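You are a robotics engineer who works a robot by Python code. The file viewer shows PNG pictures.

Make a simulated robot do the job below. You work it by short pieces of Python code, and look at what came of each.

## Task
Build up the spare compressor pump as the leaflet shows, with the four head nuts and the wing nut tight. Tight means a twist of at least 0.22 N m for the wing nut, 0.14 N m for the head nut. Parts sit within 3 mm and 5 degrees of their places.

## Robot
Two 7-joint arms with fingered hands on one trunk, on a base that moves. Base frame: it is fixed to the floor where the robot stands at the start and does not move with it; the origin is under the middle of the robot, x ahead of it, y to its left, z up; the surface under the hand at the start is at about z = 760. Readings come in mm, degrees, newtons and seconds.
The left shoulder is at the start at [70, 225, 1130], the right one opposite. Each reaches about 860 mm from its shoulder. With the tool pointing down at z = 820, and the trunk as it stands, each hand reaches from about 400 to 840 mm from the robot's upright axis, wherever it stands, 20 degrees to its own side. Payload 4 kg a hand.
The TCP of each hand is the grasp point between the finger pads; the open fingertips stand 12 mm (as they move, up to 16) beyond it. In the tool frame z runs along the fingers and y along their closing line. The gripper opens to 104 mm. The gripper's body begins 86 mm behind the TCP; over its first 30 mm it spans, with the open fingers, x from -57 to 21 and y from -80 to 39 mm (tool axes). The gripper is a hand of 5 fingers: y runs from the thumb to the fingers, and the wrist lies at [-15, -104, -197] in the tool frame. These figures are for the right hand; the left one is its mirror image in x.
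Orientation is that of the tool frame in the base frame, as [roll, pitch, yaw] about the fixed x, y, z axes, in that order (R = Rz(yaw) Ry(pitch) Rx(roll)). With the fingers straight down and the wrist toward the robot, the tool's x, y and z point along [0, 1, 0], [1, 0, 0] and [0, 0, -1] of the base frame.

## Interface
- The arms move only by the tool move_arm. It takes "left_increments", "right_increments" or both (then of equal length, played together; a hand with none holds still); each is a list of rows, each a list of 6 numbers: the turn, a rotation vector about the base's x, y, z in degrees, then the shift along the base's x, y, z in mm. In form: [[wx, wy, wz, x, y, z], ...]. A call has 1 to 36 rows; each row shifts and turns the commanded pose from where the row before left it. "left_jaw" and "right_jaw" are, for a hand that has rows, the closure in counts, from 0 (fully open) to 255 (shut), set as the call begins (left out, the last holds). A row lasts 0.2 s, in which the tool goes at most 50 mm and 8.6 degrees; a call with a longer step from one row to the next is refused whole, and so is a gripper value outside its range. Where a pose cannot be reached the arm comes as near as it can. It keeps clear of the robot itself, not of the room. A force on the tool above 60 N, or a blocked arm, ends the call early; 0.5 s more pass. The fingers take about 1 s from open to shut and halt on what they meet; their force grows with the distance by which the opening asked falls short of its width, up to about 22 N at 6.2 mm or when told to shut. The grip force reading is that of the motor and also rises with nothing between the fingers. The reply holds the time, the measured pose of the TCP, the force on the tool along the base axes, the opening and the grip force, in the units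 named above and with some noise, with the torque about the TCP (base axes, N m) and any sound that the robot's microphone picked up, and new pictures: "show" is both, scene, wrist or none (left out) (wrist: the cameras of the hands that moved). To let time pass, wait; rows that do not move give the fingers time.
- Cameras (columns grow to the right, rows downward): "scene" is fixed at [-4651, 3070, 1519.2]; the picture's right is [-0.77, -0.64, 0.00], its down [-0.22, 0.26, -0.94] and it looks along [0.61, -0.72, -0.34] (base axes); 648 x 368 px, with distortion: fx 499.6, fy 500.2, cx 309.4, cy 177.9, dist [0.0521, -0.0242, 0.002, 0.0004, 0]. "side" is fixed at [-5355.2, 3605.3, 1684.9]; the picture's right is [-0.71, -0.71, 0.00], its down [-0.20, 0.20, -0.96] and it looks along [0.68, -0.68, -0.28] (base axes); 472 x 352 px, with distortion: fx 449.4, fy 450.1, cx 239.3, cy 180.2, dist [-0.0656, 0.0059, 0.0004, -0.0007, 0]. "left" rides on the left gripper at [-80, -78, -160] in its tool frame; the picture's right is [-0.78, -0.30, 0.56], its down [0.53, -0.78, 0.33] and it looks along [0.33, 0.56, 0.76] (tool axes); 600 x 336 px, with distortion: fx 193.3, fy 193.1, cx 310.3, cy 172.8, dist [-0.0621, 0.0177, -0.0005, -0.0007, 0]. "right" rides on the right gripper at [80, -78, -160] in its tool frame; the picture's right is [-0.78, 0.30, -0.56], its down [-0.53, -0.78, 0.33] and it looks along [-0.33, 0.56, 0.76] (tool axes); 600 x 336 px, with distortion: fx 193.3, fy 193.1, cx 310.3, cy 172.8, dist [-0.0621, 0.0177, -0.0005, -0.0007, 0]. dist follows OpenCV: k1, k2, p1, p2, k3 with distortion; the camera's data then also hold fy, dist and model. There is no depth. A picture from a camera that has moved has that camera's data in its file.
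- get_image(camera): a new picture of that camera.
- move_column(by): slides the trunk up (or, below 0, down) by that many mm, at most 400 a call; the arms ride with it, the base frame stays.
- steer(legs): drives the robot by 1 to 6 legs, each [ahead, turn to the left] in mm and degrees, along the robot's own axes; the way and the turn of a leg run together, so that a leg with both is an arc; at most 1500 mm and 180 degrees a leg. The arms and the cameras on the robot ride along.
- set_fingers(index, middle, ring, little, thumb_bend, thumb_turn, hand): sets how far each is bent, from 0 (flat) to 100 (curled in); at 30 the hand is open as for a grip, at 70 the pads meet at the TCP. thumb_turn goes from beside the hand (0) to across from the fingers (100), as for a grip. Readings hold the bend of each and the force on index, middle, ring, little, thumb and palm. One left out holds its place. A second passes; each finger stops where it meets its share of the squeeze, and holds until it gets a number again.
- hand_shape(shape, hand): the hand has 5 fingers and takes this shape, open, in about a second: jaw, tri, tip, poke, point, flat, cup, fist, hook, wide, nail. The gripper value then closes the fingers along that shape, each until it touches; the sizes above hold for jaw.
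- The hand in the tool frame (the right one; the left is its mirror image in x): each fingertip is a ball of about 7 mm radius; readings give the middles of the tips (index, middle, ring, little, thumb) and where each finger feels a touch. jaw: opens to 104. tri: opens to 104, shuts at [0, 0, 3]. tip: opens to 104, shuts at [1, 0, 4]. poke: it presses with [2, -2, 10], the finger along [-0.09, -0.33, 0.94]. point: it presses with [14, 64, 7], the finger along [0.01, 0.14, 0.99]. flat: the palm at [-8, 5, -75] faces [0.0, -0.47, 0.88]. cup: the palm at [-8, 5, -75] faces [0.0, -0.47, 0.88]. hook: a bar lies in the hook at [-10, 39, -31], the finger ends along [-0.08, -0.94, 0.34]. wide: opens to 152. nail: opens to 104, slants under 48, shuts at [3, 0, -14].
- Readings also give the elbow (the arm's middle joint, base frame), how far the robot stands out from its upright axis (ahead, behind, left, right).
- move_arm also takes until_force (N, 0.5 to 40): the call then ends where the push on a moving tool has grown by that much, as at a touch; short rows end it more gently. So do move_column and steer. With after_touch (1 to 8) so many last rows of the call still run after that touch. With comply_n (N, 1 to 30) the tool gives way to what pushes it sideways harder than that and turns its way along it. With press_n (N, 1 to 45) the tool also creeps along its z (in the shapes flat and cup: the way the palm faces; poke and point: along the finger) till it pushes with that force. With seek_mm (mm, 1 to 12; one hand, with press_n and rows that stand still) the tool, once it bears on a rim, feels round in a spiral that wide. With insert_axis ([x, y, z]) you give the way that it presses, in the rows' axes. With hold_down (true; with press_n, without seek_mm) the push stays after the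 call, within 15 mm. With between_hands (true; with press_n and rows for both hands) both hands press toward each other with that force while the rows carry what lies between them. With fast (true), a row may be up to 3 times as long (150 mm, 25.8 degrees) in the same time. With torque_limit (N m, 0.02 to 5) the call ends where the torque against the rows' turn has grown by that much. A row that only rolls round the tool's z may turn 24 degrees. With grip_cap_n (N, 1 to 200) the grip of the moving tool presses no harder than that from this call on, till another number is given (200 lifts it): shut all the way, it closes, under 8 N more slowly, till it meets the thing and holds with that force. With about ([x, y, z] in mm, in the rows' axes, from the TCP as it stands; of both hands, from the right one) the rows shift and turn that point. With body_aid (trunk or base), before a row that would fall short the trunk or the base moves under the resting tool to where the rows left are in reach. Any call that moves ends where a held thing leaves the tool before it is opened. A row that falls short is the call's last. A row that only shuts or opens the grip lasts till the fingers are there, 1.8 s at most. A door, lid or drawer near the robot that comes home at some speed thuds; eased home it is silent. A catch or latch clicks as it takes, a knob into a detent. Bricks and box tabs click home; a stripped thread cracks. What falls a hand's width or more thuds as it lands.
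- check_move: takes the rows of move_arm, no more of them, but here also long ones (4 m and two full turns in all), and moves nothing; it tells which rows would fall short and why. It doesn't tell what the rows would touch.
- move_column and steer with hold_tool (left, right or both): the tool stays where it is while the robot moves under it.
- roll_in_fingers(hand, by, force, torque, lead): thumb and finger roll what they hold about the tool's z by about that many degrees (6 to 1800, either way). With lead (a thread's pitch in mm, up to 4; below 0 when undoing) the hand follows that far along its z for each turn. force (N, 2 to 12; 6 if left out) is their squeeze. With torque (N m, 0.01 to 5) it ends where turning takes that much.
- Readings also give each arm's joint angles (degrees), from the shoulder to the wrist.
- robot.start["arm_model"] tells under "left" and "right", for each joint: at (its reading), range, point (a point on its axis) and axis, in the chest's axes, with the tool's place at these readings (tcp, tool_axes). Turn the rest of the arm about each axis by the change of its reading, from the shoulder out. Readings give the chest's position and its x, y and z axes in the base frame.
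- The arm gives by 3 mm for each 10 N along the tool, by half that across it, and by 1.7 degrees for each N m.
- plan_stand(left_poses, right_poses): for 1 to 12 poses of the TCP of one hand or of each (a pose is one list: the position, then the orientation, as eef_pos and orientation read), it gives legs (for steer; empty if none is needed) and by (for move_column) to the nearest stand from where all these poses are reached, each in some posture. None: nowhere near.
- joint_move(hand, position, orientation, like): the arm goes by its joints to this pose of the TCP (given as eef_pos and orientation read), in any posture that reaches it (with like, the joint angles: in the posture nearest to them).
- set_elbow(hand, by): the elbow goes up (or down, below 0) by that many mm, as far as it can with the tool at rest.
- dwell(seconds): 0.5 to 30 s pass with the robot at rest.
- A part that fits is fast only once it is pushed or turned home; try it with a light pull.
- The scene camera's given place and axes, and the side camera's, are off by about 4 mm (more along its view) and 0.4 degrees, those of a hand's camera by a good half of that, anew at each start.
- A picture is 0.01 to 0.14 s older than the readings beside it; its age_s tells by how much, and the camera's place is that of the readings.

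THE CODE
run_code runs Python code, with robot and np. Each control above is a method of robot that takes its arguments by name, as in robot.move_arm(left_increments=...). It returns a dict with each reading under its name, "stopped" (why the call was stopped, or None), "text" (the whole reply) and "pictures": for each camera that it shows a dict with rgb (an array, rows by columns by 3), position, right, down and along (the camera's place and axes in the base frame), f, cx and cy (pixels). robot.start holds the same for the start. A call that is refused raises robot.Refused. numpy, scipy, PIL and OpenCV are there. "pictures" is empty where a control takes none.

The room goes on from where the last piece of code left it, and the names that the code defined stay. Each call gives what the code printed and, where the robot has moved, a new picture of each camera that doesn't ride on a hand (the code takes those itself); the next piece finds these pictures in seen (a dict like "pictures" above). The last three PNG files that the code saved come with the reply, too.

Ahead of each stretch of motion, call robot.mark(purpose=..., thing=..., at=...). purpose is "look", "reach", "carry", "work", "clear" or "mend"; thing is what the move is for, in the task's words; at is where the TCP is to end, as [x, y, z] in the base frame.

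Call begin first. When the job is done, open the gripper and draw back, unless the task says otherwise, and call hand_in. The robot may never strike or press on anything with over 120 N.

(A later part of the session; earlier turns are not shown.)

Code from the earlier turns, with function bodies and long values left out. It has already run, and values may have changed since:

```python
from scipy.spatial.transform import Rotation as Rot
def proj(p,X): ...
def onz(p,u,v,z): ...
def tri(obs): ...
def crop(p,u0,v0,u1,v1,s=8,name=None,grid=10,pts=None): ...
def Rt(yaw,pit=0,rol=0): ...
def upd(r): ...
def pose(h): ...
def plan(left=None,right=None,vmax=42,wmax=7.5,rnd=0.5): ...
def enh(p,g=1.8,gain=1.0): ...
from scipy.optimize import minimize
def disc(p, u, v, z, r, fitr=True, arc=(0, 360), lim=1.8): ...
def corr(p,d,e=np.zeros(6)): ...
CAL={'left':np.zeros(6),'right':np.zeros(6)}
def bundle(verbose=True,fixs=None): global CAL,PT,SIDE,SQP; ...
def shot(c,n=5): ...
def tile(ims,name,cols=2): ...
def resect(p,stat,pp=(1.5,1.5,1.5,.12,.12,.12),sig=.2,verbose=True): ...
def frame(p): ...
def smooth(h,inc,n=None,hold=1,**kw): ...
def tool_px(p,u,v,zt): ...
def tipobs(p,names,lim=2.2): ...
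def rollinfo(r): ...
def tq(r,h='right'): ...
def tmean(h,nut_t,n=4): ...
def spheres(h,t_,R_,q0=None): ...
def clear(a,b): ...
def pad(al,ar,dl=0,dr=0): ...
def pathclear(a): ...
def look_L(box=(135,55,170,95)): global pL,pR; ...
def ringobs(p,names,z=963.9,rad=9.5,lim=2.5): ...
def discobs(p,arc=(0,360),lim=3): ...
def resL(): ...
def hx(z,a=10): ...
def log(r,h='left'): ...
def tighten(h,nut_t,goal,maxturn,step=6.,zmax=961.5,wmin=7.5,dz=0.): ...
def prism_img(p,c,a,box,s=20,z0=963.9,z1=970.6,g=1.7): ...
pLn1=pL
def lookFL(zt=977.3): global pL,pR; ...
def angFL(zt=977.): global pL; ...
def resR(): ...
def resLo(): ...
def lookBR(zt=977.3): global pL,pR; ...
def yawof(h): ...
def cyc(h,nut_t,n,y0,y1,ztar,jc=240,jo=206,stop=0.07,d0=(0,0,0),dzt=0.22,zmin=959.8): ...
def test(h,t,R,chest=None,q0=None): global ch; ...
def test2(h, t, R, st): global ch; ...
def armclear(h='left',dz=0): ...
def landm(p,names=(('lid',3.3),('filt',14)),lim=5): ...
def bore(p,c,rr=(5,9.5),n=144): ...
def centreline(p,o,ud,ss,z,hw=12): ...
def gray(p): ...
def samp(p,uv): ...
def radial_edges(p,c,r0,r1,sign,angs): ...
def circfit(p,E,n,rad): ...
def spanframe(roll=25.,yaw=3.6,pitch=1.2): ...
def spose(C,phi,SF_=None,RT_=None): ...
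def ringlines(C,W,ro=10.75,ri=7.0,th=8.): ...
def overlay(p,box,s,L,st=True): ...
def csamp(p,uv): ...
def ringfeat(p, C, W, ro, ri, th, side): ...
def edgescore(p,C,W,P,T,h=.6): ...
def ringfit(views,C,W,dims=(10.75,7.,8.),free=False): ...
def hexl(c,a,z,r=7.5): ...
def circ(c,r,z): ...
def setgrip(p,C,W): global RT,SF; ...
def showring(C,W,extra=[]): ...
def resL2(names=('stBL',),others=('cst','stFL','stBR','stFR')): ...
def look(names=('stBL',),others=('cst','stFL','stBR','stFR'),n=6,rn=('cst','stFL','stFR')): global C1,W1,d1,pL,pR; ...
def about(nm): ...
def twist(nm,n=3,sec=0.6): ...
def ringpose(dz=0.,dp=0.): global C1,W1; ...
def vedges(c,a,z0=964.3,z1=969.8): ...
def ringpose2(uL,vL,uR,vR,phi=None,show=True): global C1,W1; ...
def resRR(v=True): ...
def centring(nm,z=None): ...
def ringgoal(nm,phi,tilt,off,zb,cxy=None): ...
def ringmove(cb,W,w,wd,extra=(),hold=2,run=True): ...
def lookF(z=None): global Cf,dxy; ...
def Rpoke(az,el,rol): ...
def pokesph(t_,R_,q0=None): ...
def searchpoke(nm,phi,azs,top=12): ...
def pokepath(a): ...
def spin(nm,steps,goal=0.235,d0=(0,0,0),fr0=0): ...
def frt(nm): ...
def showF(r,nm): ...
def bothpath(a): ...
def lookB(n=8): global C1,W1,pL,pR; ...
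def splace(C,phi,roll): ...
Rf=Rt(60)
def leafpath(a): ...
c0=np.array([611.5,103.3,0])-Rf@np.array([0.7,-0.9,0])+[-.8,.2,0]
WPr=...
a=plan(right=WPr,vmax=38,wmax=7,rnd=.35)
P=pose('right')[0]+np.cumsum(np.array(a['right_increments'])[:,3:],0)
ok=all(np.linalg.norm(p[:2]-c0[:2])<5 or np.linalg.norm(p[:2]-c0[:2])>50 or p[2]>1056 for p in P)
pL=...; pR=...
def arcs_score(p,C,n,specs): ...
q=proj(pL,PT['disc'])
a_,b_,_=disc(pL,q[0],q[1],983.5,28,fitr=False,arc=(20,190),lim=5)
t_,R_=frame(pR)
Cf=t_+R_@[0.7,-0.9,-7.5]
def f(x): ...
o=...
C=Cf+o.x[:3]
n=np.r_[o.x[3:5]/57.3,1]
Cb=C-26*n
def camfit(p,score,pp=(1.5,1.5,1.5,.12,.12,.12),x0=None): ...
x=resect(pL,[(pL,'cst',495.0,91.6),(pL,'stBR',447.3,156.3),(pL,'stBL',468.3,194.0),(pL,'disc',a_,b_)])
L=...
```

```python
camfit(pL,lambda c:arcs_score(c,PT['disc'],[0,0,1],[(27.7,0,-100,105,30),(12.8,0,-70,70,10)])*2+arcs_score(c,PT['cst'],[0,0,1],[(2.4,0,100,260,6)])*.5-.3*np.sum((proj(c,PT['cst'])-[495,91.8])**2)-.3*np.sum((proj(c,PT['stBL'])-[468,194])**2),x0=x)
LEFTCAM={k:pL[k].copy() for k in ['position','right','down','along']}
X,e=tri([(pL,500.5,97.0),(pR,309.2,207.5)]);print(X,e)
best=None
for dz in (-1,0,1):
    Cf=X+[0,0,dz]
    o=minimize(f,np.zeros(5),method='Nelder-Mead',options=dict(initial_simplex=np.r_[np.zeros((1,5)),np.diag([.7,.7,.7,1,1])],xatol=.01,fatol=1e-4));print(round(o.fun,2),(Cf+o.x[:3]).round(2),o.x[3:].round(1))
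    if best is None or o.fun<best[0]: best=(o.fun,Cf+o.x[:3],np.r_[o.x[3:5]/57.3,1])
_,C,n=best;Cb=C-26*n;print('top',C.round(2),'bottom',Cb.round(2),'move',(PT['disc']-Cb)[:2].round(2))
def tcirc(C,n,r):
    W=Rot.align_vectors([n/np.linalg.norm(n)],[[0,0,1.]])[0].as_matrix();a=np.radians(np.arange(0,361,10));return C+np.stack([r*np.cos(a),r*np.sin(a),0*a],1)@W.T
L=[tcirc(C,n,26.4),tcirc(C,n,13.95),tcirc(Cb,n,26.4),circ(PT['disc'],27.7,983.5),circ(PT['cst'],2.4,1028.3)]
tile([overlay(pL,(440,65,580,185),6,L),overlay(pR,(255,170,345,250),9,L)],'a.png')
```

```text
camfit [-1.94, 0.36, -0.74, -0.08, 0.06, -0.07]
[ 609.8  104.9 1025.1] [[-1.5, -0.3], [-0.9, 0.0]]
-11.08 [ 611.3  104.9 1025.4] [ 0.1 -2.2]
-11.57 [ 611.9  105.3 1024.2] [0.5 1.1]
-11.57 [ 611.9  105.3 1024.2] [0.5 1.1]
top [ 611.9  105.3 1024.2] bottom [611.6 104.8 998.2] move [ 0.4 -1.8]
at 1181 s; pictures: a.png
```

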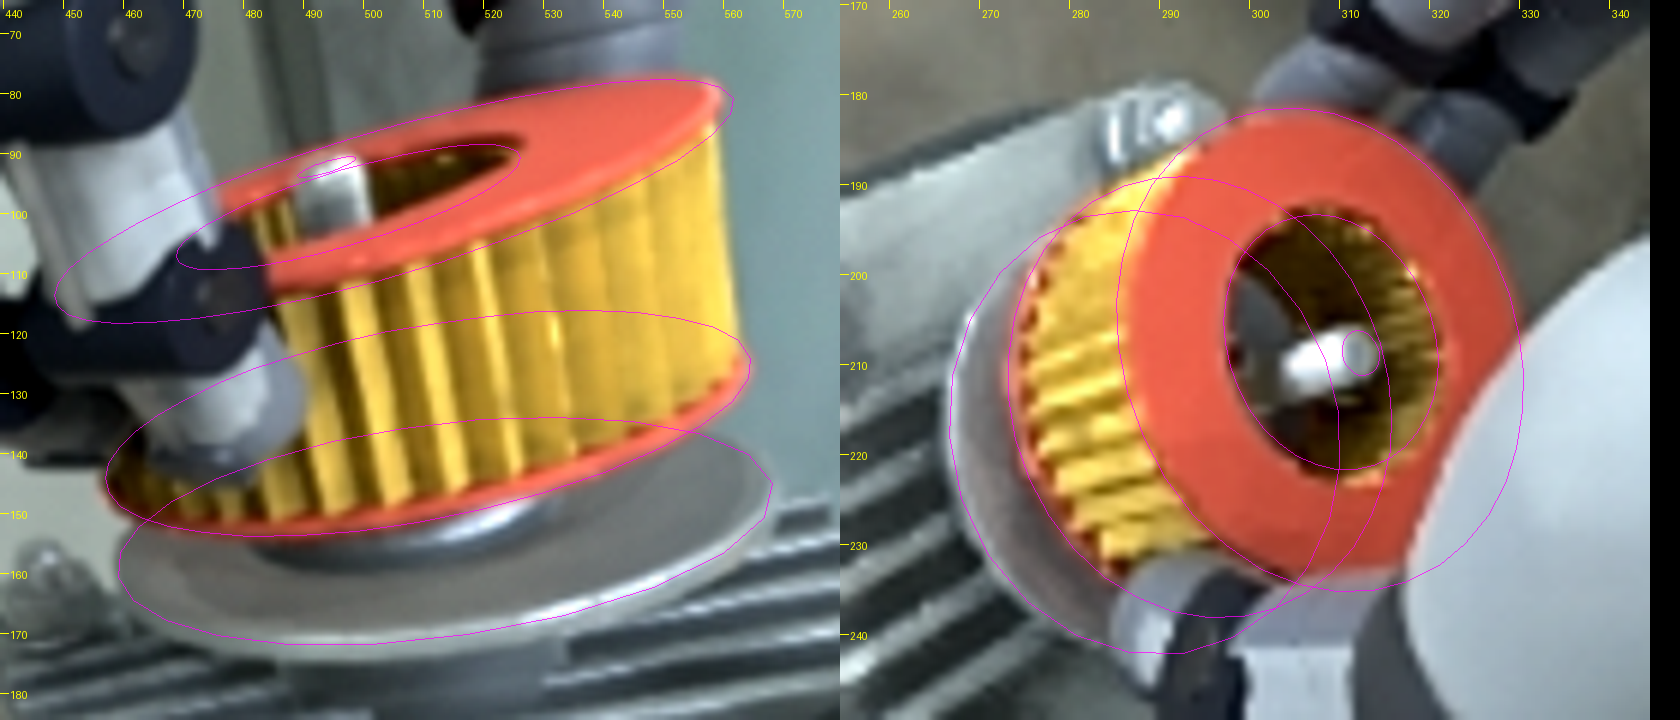

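```python
z0=pose('right')[0][2]
r=upd(robot.move_arm(right_increments=[[0,0,0,.3,-1.7,-3],[0,0,0,0,0,-4],[0,0,0,0,0,-3],[0,0,0,0,0,-3],[0,0,0,0,0,-2],[0,0,0,0,0,-2],[0,0,0,0,0,-1.5]],until_force=3));log(r,'right');print(z0-r['right_eef_pos'][2])
def shotL(n=6):
    p=shot('left',n)
    for k in LEFTCAM: p[k]=LEFTCAM[k].copy()
    return p
pL=shotL();pR=shot('right',6)
L=[circ(PT['disc'],26.4,983.5),circ(PT['disc'],26.4,1010),circ(PT['disc'],27.7,983.5),circ(PT['cst'],2.4,1028.3)]
tile([overlay(pL,(440,75,580,195),6,L),overlay(pR,(255,170,345,250),9,[])],'a.png')
```

```text
t1182.4 [612.0, 102.6, 1005.7] yaw59.7 F [0.5, 0.4, 1.4] T [-0.03, 0.01, 0.02] w 45.7 g 8.3 ff 3.4 7.8 tips [9.5, 28.7, 3.3] [-0.4, -33.1, 3.1] touch [7.9, 24.6, 3.4] [0.2, -27.5, 3.1] stopped in row 7 (right hand): the force on the tool changed by as much as was asked; the commanded pose now lies on the row's line, as far along as the tool got
14.0
at 1182 s; pictures: scene, side, a.png
```

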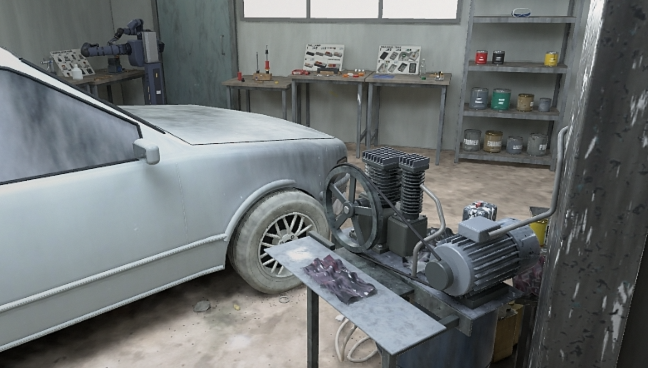

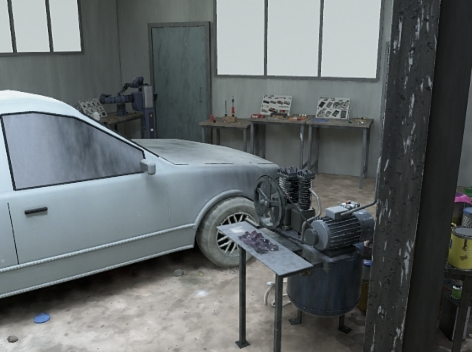

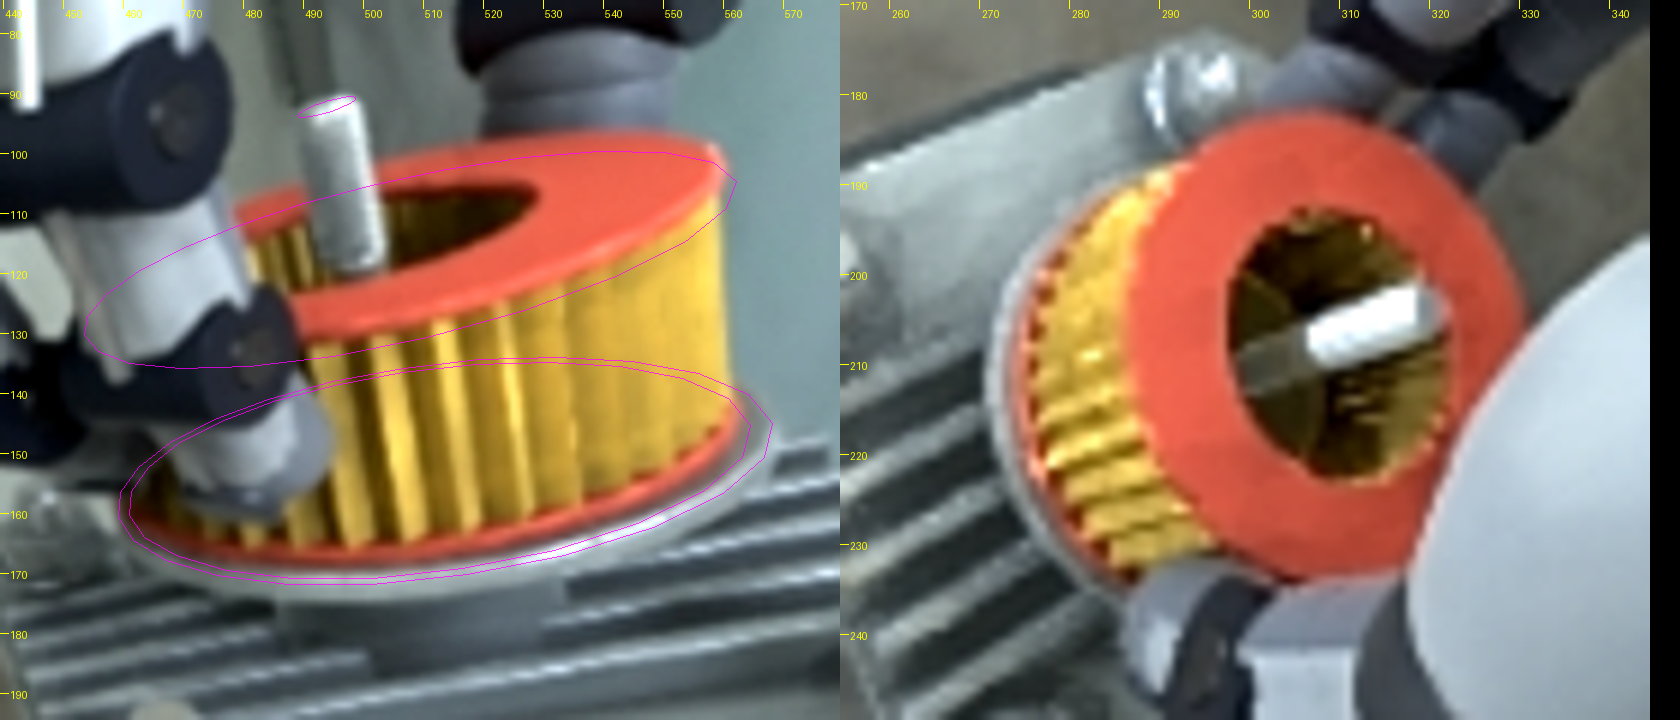

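```python
robot.mark(purpose="clear",thing="filter",at=[612,103,1055])
r=upd(robot.move_arm(right_increments=[[0]*6],right_jaw=95))
t0,R0=pose('right');tg=np.array([816.0,-102.1,0])+[-.9,.3,0]
robot.mark(purpose="reach",thing="lid",at=(tg+[0,0,777]).round().tolist())
WPr=[(t0+[0,0,28],Rf),(t0+[2,-3,52],Rf),(np.array([680,25,1055.]),Rf),(np.array([780,-70,930.]),Rf),(tg+[0,0,835],Rf),(tg+[0,0,805],Rf)]
a=plan(right=WPr,vmax=42,wmax=7,rnd=.4);P=t0+np.cumsum(np.array(a['right_increments'])[:,3:],0);print(P[:5].round())
r=upd(robot.move_arm(**a,right_jaw=50));log(r,'right')
pL=shotL();pR=shot('right',6)
L=[circ(PT['disc'],26.4,984),circ(PT['disc'],26.4,1011),circ(PT['disc'],27.7,983.5),circ(PT['cst'],2.4,1028.3)]
tile([overlay(pL,(440,75,580,195),6,[]),overlay(pL,(440,75,580,195),6,L)],'a.png')
resect(pR,landm(pR,names=(('lid',3.5),)));t_,R_=frame(pR);q=proj(pR,PT['lid']);a_,b_,rr=disc(pR,q[0],q[1],779.8,30,fitr=True,lim=3);X=onz(pR,a_,b_,779.8);print(X,rr,t_,R_.T@(X-t_))
crop(enh(pR,1.5),220,110,400,290,6,'b.png',pts=[PT['lid']])
```

```text
[[ 612.  103. 1016.]
 [ 614.  100. 1041.]
 [ 631.   80. 1056.]
 [ 657.   51. 1056.]
 [ 682.   23. 1048.]]
t1187.2 [815.3, -101.9, 807.4] yaw59.6 F [-0.5, 0.7, 0.0] T [-0.01, 0.03, 0.03] w 84.2 g 0.1 ff 0.1 0.0 tips [8.3, 49.1, 4.2] [-0.3, -50.0, 3.2] touch None None 
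resect [-0.47, 1.31, -0.3, -0.03, -0.01, -0.0] lid(-0.0,0.0)
[ 815.4 -102.2  779.8] 29.832169583981177 [ 816.6 -101.9  804.3] [ 0.9 -0.7 24.5]
at 1187 s; pictures: scene, side, a.png, b.png
```

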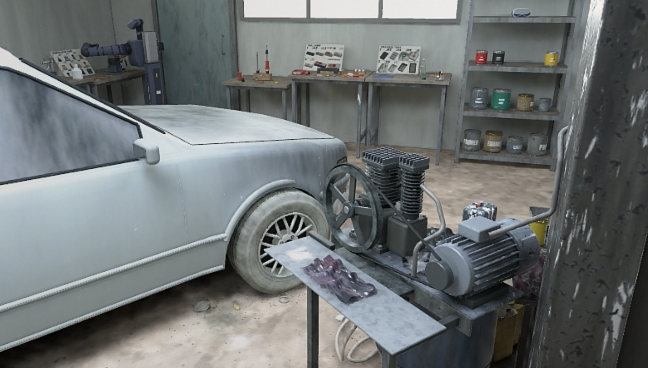

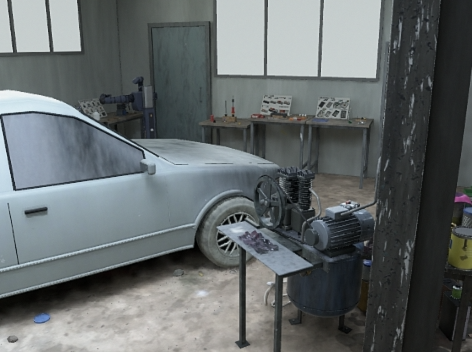

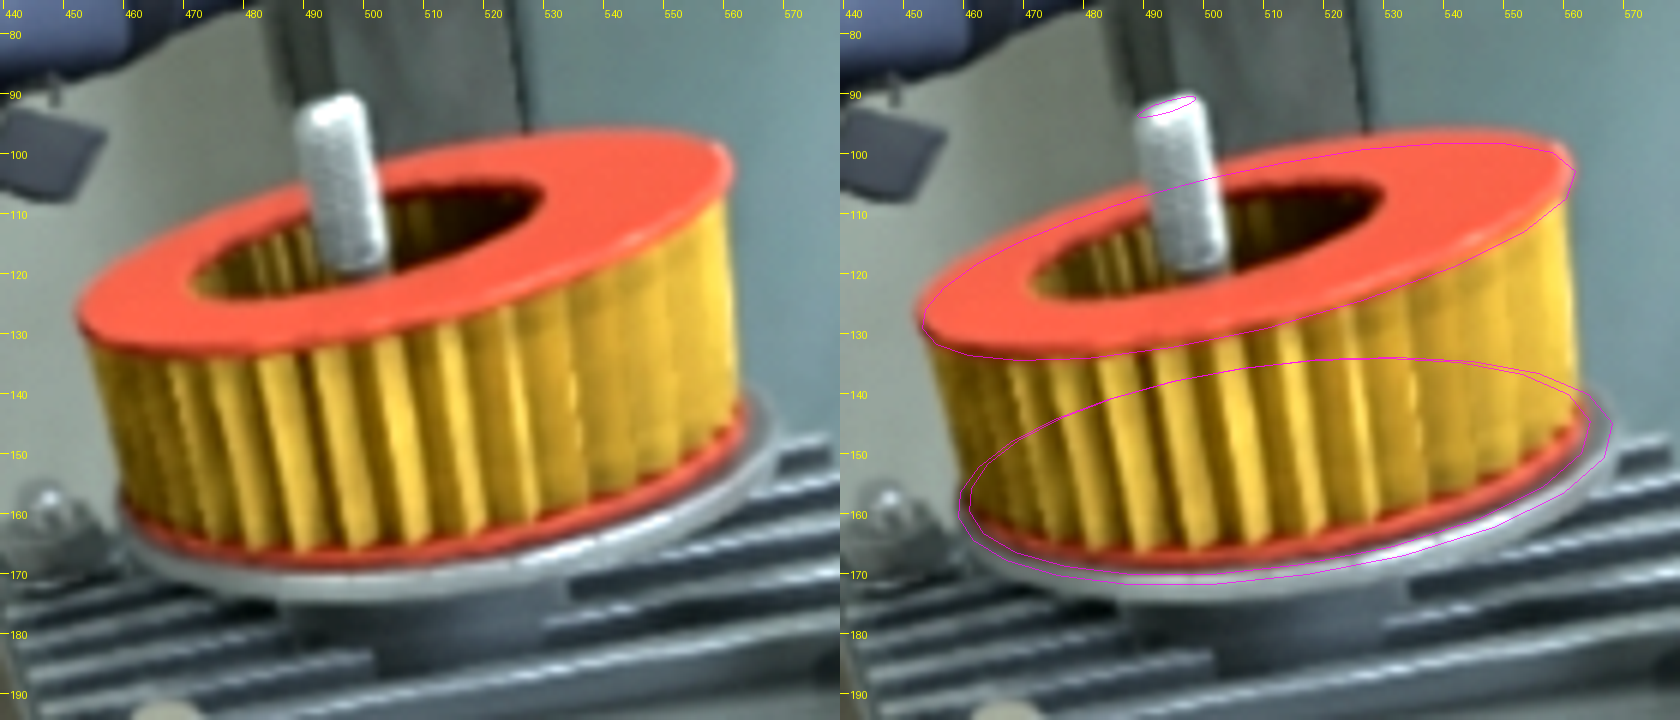

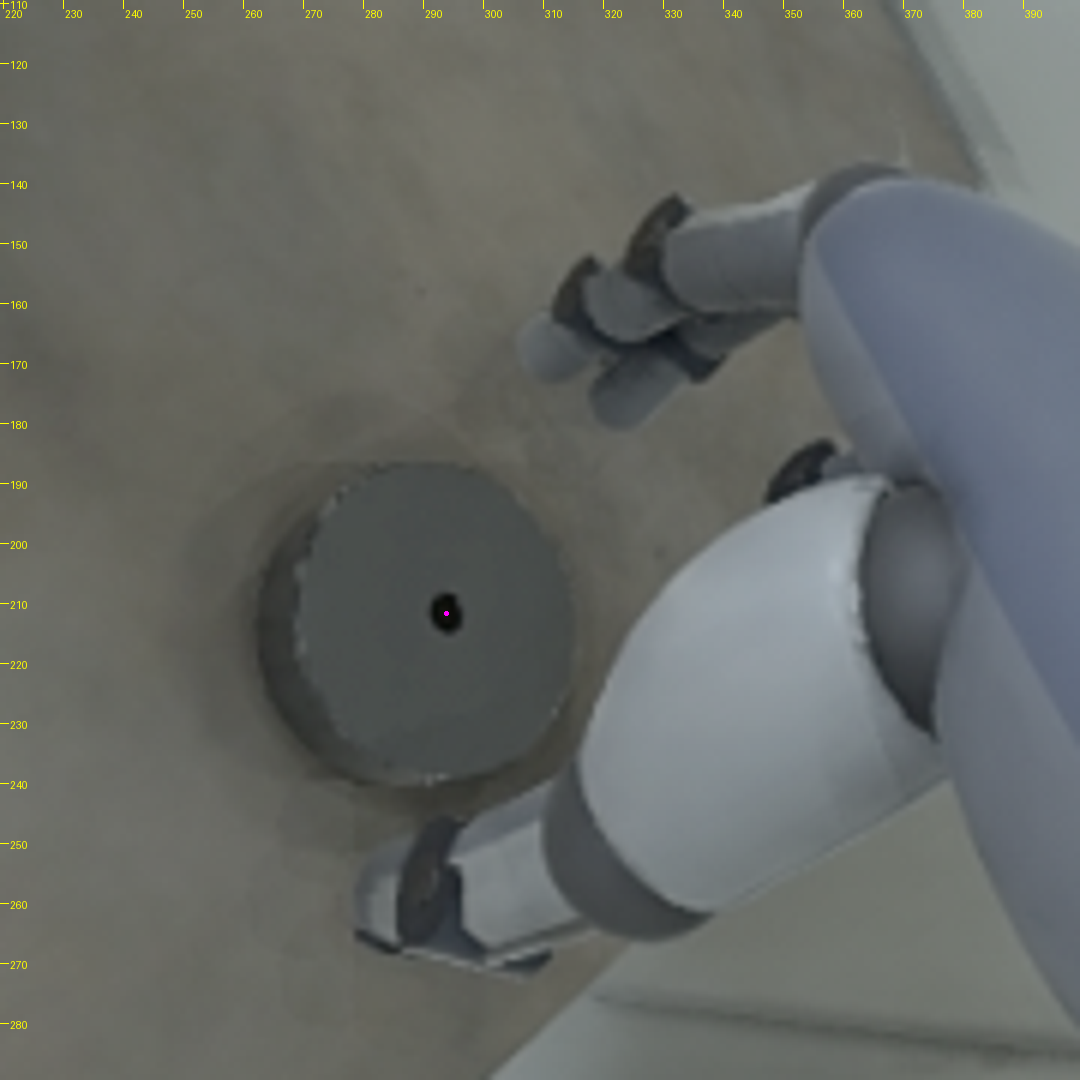

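```python
d=R_@np.array([0.4,0.2,0])+[0,0,-28.0]
r=smooth('right',np.r_[0,0,0,d],n=4,hold=0)
r=upd(robot.move_arm(right_increments=[[0]*6],right_jaw=135,grip_cap_n=10));log(r,'right');print(r['right_finger forces'],r['right_touch'],r['right_fingertips'])
pR=shot('right',8);crop(enh(pR,1.5),240,130,380,270,7,'b.png',pts=[PT['lid']])
t_,R_=frame(pR);print(t_)
```

```text
t 1188.3 stopped None
  right [813.7, -102.3, 779.2] [-179.9, 0.1, 149.6] F [-0.2, 0.1, 0.2] T [-0.01, -0.03, -0.02] w 84.2 g 0.0 ff [0.0, 0.0, 0.0, 0.1, 0.0, 0.0]
t1189.8 [813.8, -102.7, 778.9] yaw59.6 F [-0.04, 0.12, -0.23] T [0.0, 0.03, -0.05] w 52.1 g 10.1 ff 4.4 9.3 tips [8.8, 33.2, 4.6] [0.5, -34.4, 3.3] touch [8.4, 28.2, 4.5] [0.9, -28.5, 2.3] 
[4.4, 4.7, 0.0, 0.1, 9.3, 0.0] [[8.4, 28.2, 4.5], [-7.0, 28.2, 4.5], None, None, [0.9, -28.5, 2.3]] [[8.8, 33.2, 4.6], [-8.1, 33.1, 3.9], [-24.9, -6.7, -61.4], [-35.8, -8.2, -66.3], [0.5, -34.4, 3.3]]
[ 815.8 -101.1  776.3]
at 1190 s; pictures: scene, side, b.png
```

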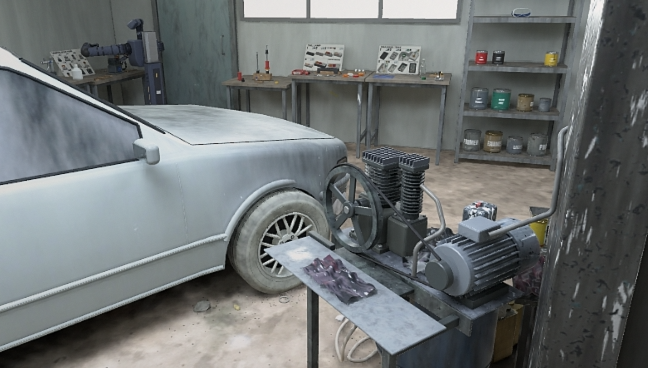

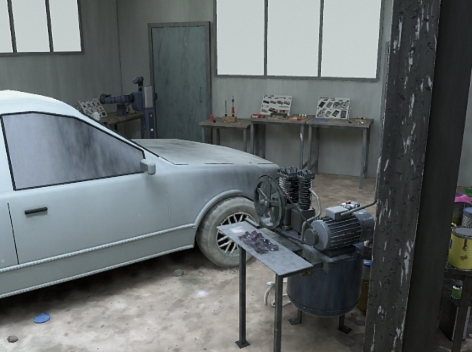

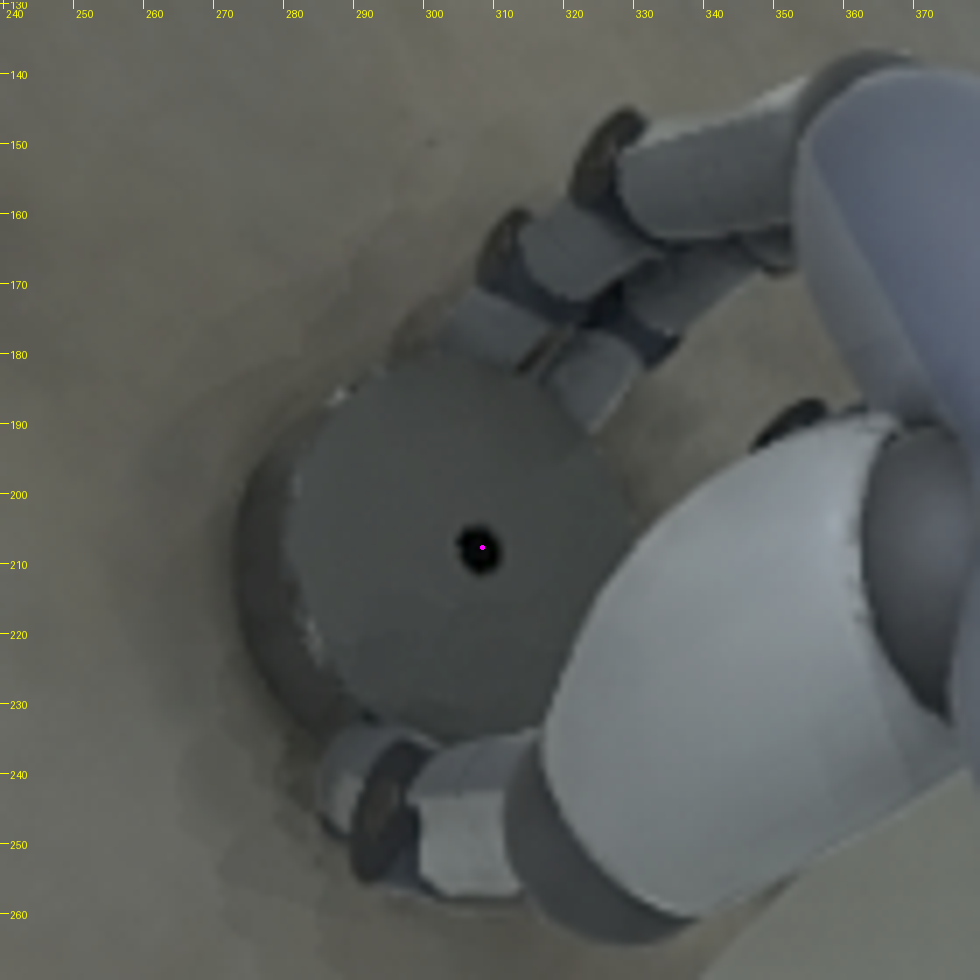

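```python
hole=tool_px(pR,307.9,208.0,-3.5);print(hole)
c0=np.array([612.,103.,0])-Rf@np.r_[hole[:2],0]+[-.9,-.9,0]
t0=pose('right')[0]
WPr=[(t0+[-2,2,45],Rf),(np.array([780,-65,930.]),Rf),(np.array([705,15,1050.]),Rf),(np.array([640,80,1070.]),Rf),(c0+[0,0,1065],Rf),(c0+[0,0,1050],Rf),(c0+[0,0,1036],Rf)]
a=plan(right=WPr,vmax=40,wmax=7,rnd=.35);P=t0+np.cumsum(np.array(a['right_increments'])[:,3:],0);print(P[-7:].round())
ok=all(np.linalg.norm(p[:2]-c0[:2])<10 or np.linalg.norm(p[:2]-c0[:2])>75 or p[2]>1055 for p in P);print(ok)
if ok:
    robot.mark(purpose="carry",thing="lid",at=(c0+[0,0,1013]).round().tolist())
    r=upd(robot.move_arm(**a));log(r,'right')
    pL=shotL(8);pR=shot('right',8);crop(enh(pL,1.3),420,40,600,200,6,'a.png');crop(enh(pR,1.3),220,140,380,290,7,'b.png')
```

```text
[-0.3 -1.6 -3.5]
[[ 717.    2. 1031.]
 [ 696.   23. 1052.]
 [ 671.   49. 1060.]
 [ 645.   75. 1068.]
 [ 619.   97. 1064.]
 [ 612.  103. 1046.]
 [ 612.  104. 1036.]]
True
t1193.3 [613.4, 106.2, 1034.6] yaw60.1 F [-0.2, -0.4, -0.2] T [-0.01, -0.02, -0.07] w 51.4 g 8.4 ff 4.2 7.9 tips [8.8, 33.2, 4.6] [0.4, -34.6, 3.3] touch [8.0, 27.9, 3.6] [0.8, -29.8, 2.9]
at 1193 s; pictures: scene, side, a.png, b.png
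```

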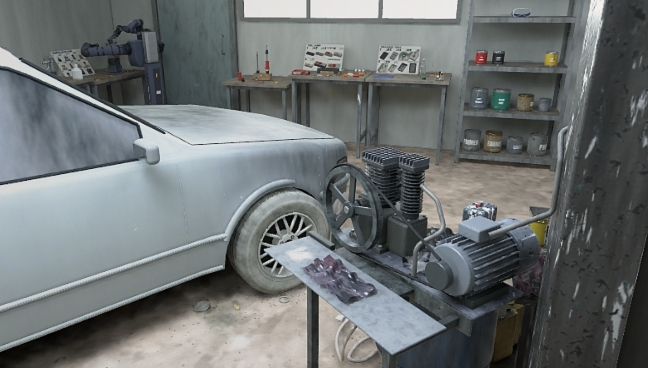

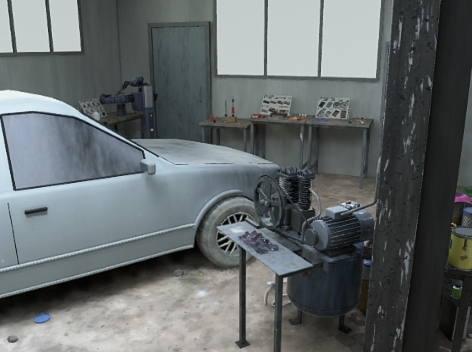

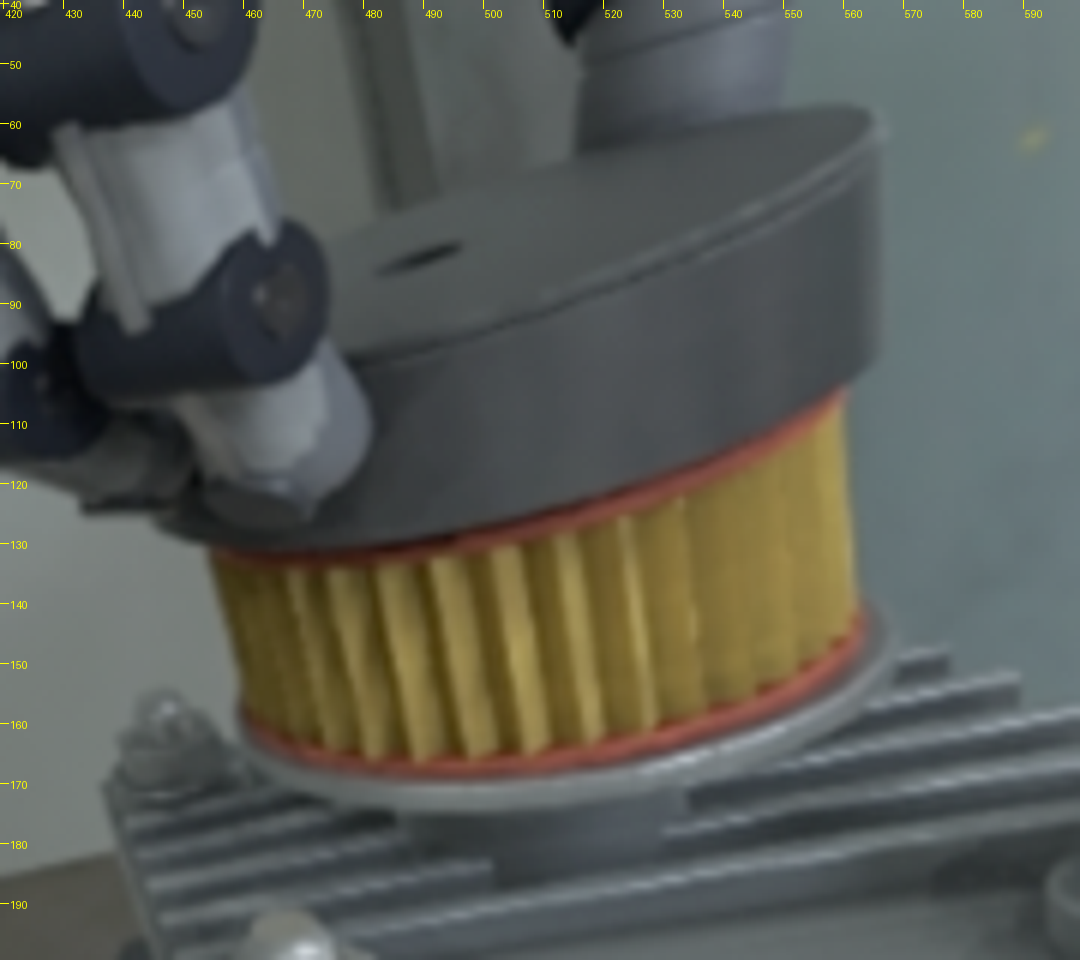

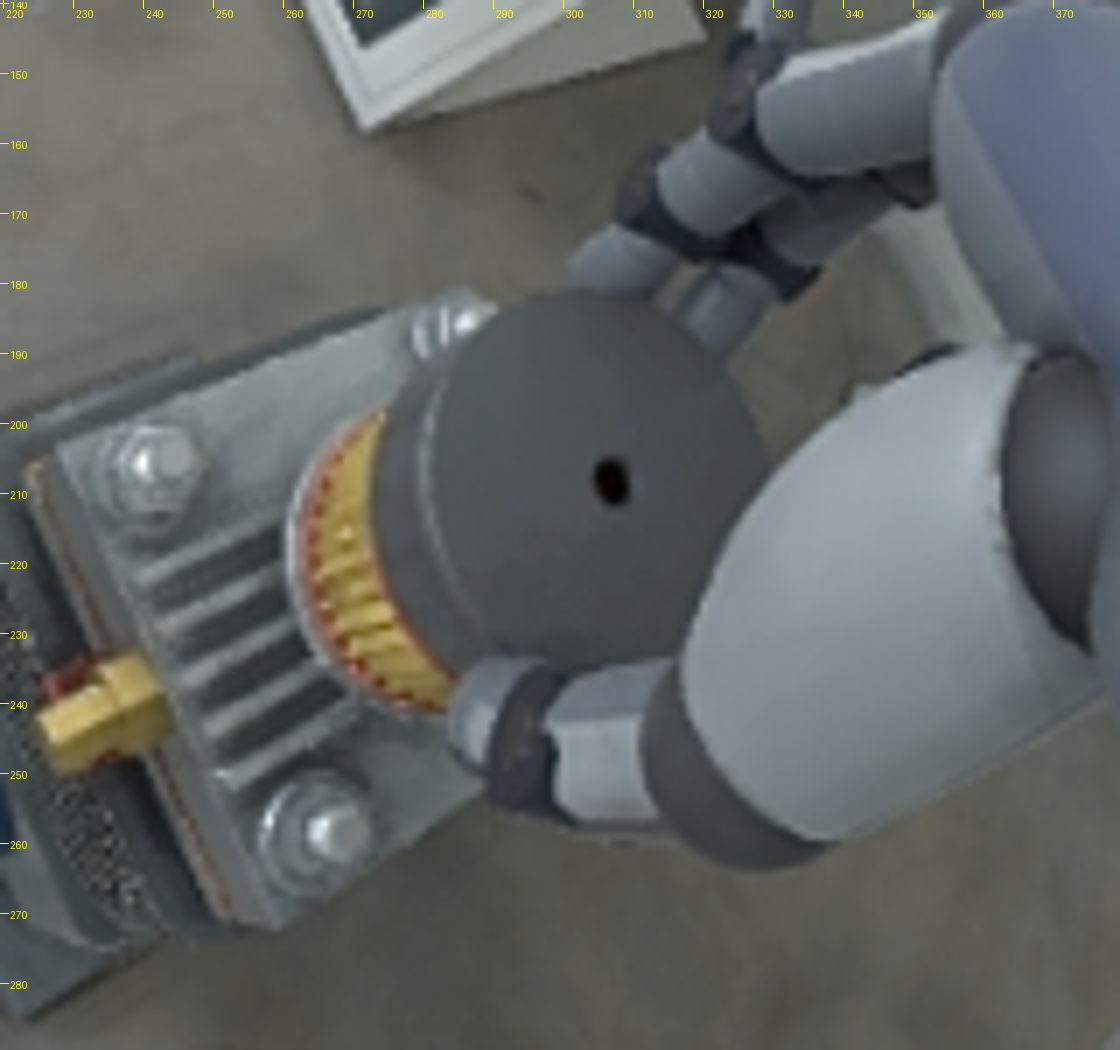

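```python
def resRT(extra=[]):
    resect(pR,tipobs(pR,['stFL','stFR'],lim=4),verbose=False);return resect(pR,tipobs(pR,['stFL','stFR'],lim=1.5)+extra)
resRT()
def centroid(p,u,v,r=5,ru=None):
    A=np.asarray(p['rgb']).astype(float).mean(2);ru=ru or r;U,V=np.meshgrid(np.arange(int(u)-ru,int(u)+ru+1),np.arange(int(v)-r,int(v)+r+1));g=A[V,U];w=np.clip(np.median(g)*.9-g,0,None);return (U*w).sum()/w.sum(),(V*w).sum()/w.sum()
hl=centroid(pL,489.7,82.5,5,10);hr=centroid(pR,306.8,208.2,6);print(hl,hr)
X,e=tri([(pL,*hl),(pR,*hr)]);print(X.round(2),e,'stud px L',proj(pL,PT['cst']),'move',(PT['cst']-X)[:2].round(2))
L=[circ(X,30,X[2]),circ(X,30,X[2]-19.4),circ(X,3.5,X[2]),circ(PT['disc'],27.7,983.5),circ(PT['cst'],2.4,1028.3),circ(PT['stFL'],3.2,977.35),circ(PT['stFR'],3.2,977.35)]
tile([overlay(pL,(435,50,580,180),6,L),overlay(pR,(230,170,340,275),8,L)],'a.png')
```

```text
resect [0.68, 0.45, 0.38, -0.03, 0.04, 0.07] stFL(0.3,-0.1) stFR(-0.2,0.1)
(np.float64(490.1452727272728), np.float64(82.50763636363637)) (np.float64(306.99118508655124), np.float64(208.36703062583223))
[ 612.9  104.1 1035.7] [[-0.3, -0.1], [-0.2, 0.0]] stud px L [493.9  92.4] move [-0.9 -1.1]
at 1193 s; pictures: a.png
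```

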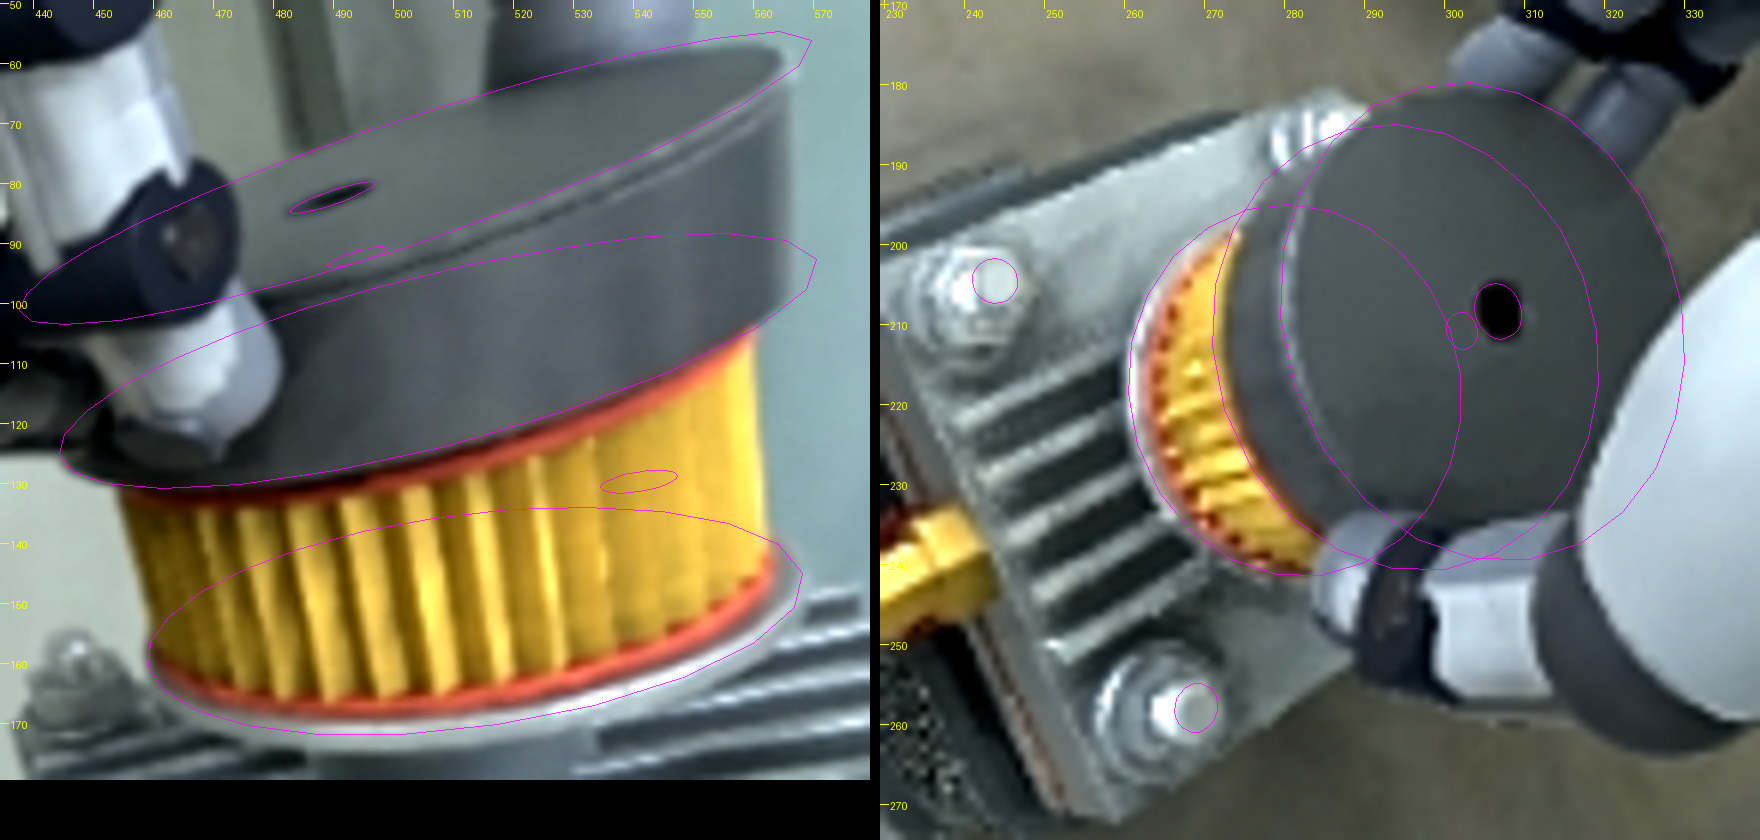

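```python
z0=pose('right')[0][2]
r=upd(robot.move_arm(right_increments=[[0,0,0,-1.1,-1.1,-2],[0,0,0,0,0,-2],[0,0,0,0,0,-1.5],[0,0,0,0,0,-1.5],[0,0,0,0,0,-2],[0,0,0,0,0,-3],[0,0,0,0,0,-4],[0,0,0,0,0,-3],[0,0,0,0,0,-2],[0,0,0,0,0,-2],[0,0,0,0,0,-1.5]],until_force=3));log(r,'right');print(z0-r['right_eef_pos'][2])
pL=shotL(8);pR=shot('right',8);resRT()
L=[circ(PT['cst'],2.4,1028.3)]
tile([overlay(pL,(435,60,580,180),6,L),overlay(pR,(265,175,340,245),10,L)],'a.png')
```

```text
t1196.3 [610.9, 103.8, 1012.9] yaw60.1 F [-0.3, -1.1, 1.2] T [0.0, 0.0, -0.05] w 51.4 g 7.8 ff 4.1 8.0 tips [9.4, 31.7, 4.1] [-0.1, -35.4, 3.4] touch [9.0, 28.1, 3.6] [0.0, -29.4, 2.8] stopped in row 11 (right hand): the force on the tool changed by as much as was asked; the commanded pose now lies on the row's line, as far along as the tool got
21.699999999999932
resect [-0.47, -0.11, 1.97, 0.02, -0.0, 0.01] stFL(0.1,0.1) stFR(-0.1,-0.1)
at 1196 s; pictures: scene, side, a.png
```

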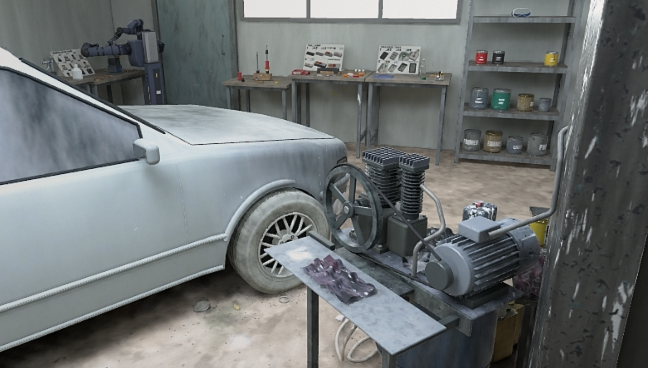

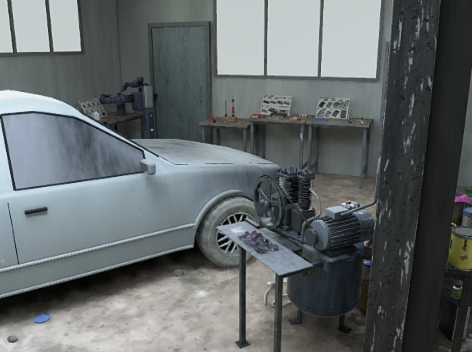

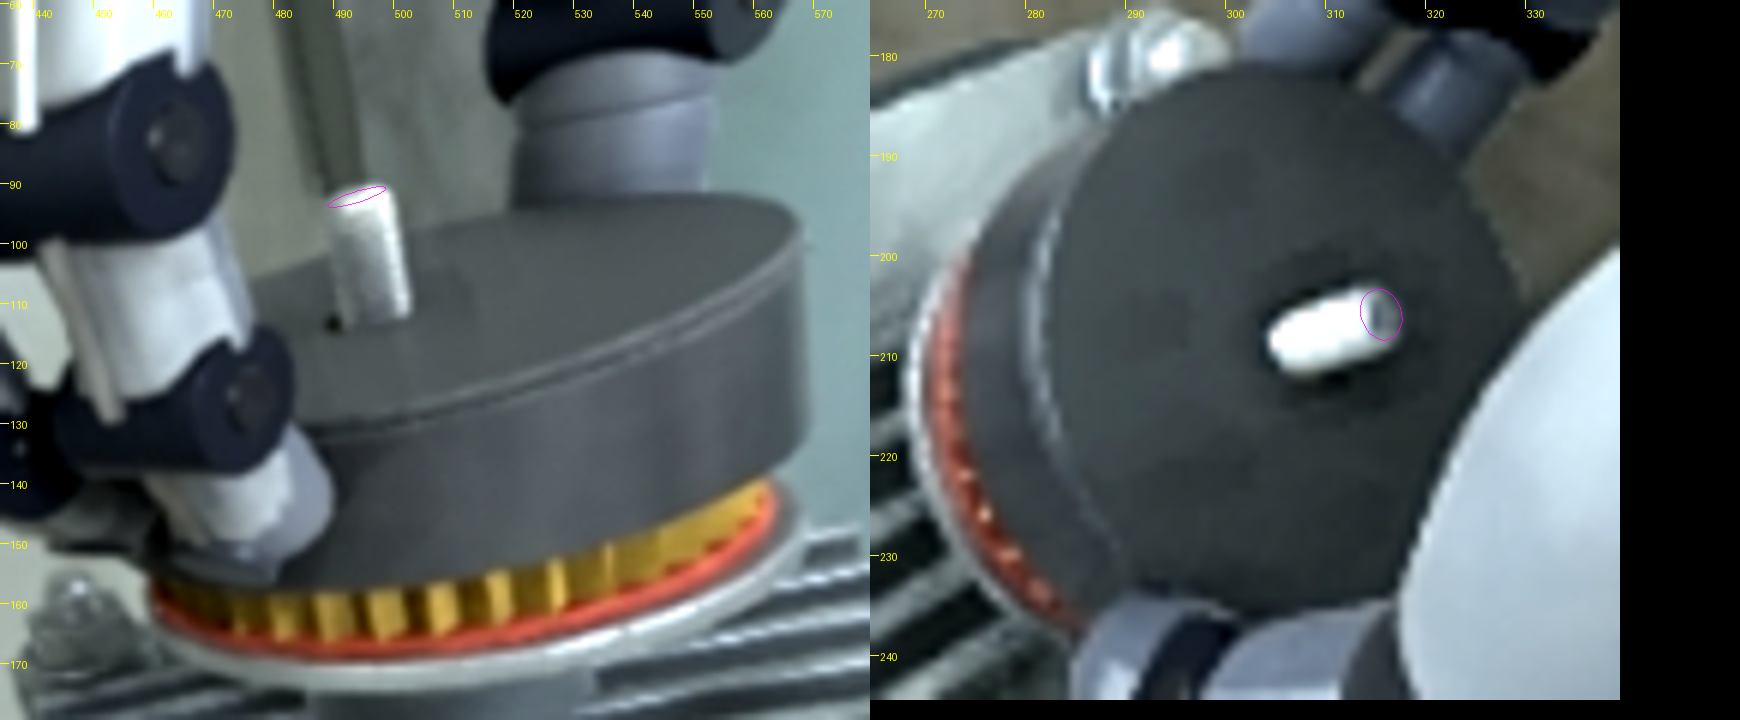

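```python
robot.mark(purpose="clear",thing="lid",at=[611,103,1052])
r=upd(robot.move_arm(right_increments=[[0]*6],right_jaw=80))
t0,R0=pose('right');tg=np.array([697.7,-179.7,0])+[-1.3,-.3,0];Rw=Rt(30)
a=plan(right=[(t0+[0,0,25],Rf),(t0+[0,-3,42],Rf),(np.array([632,25,1056.]),Rt(54))],vmax=40,wmax=7,rnd=.4)
WPr=[(t0+[0,0,25],Rf),(t0+[0,-3,42],Rf),(np.array([635,10,1056.]),Rt(54)),(np.array([685,-140,930.]),Rt(34)),(tg+[0,0,850],Rw),(tg+[0,0,822],Rw)]
a=plan(right=WPr,vmax=42,wmax=7,rnd=.4);rows=a['right_increments'];P=t0+np.cumsum(np.array(rows)[:,3:],0);print(P.round())
print(robot.check_move(**a)['text'][:40])
robot.mark(purpose="reach",thing="wing nut",at=(tg+[0,0,784]).round().tolist())
r=upd(robot.move_arm(**a));log(r,'right')
pL=shotL(8);pR=shot('right',10);crop(enh(pL,1.3),420,60,600,200,6,'a.png');q=proj(pR,PT['wn']);crop(enh(pR,1.3),int(q[0])-30,int(q[1])-30,int(q[0])+30,int(q[1])+30,16,'b.png',pts=[PT['wn']])
q=proj(pLn1,PT['wn']);crop(enh(pLn1,1.3),int(q[0])-30,int(q[1])-30,int(q[0])+30,int(q[1])+30,16,'c.png',pts=[PT['wn']]);print(pLn1['position'],pR['position'])
```

```text
[[ 611.  103. 1024.]
 [ 612.   96. 1047.]
 [ 621.   62. 1055.]
 [ 632.   23. 1054.]
 [ 642.  -12. 1038.]
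 [ 653.  -43. 1012.]
 [ 663.  -74.  986.]
 [ 673. -105.  960.]
 [ 683. -135.  932.]
 [ 690. -156.  898.]
 [ 695. -174.  861.]
 [ 696. -179.  834.]
 [ 696. -180.  822.]]
every row is in reach
right fingertips a
t1200.8 [696.3, -180.7, 823.1] yaw30.5 F [-0.2, -0.6, 0.8] T [0.01, 0.01, 0.02] w 71.1 g 0.1 ff 0.1 0.1 tips [9.0, 43.0, 4.0] [-0.1, -43.9, 2.9] touch None None 
[ 633.2 -149.6  947.7] [ 585.7 -151.1  982.7]
at 1201 s; pictures: scene, side, a.png, b.png, c.png
```

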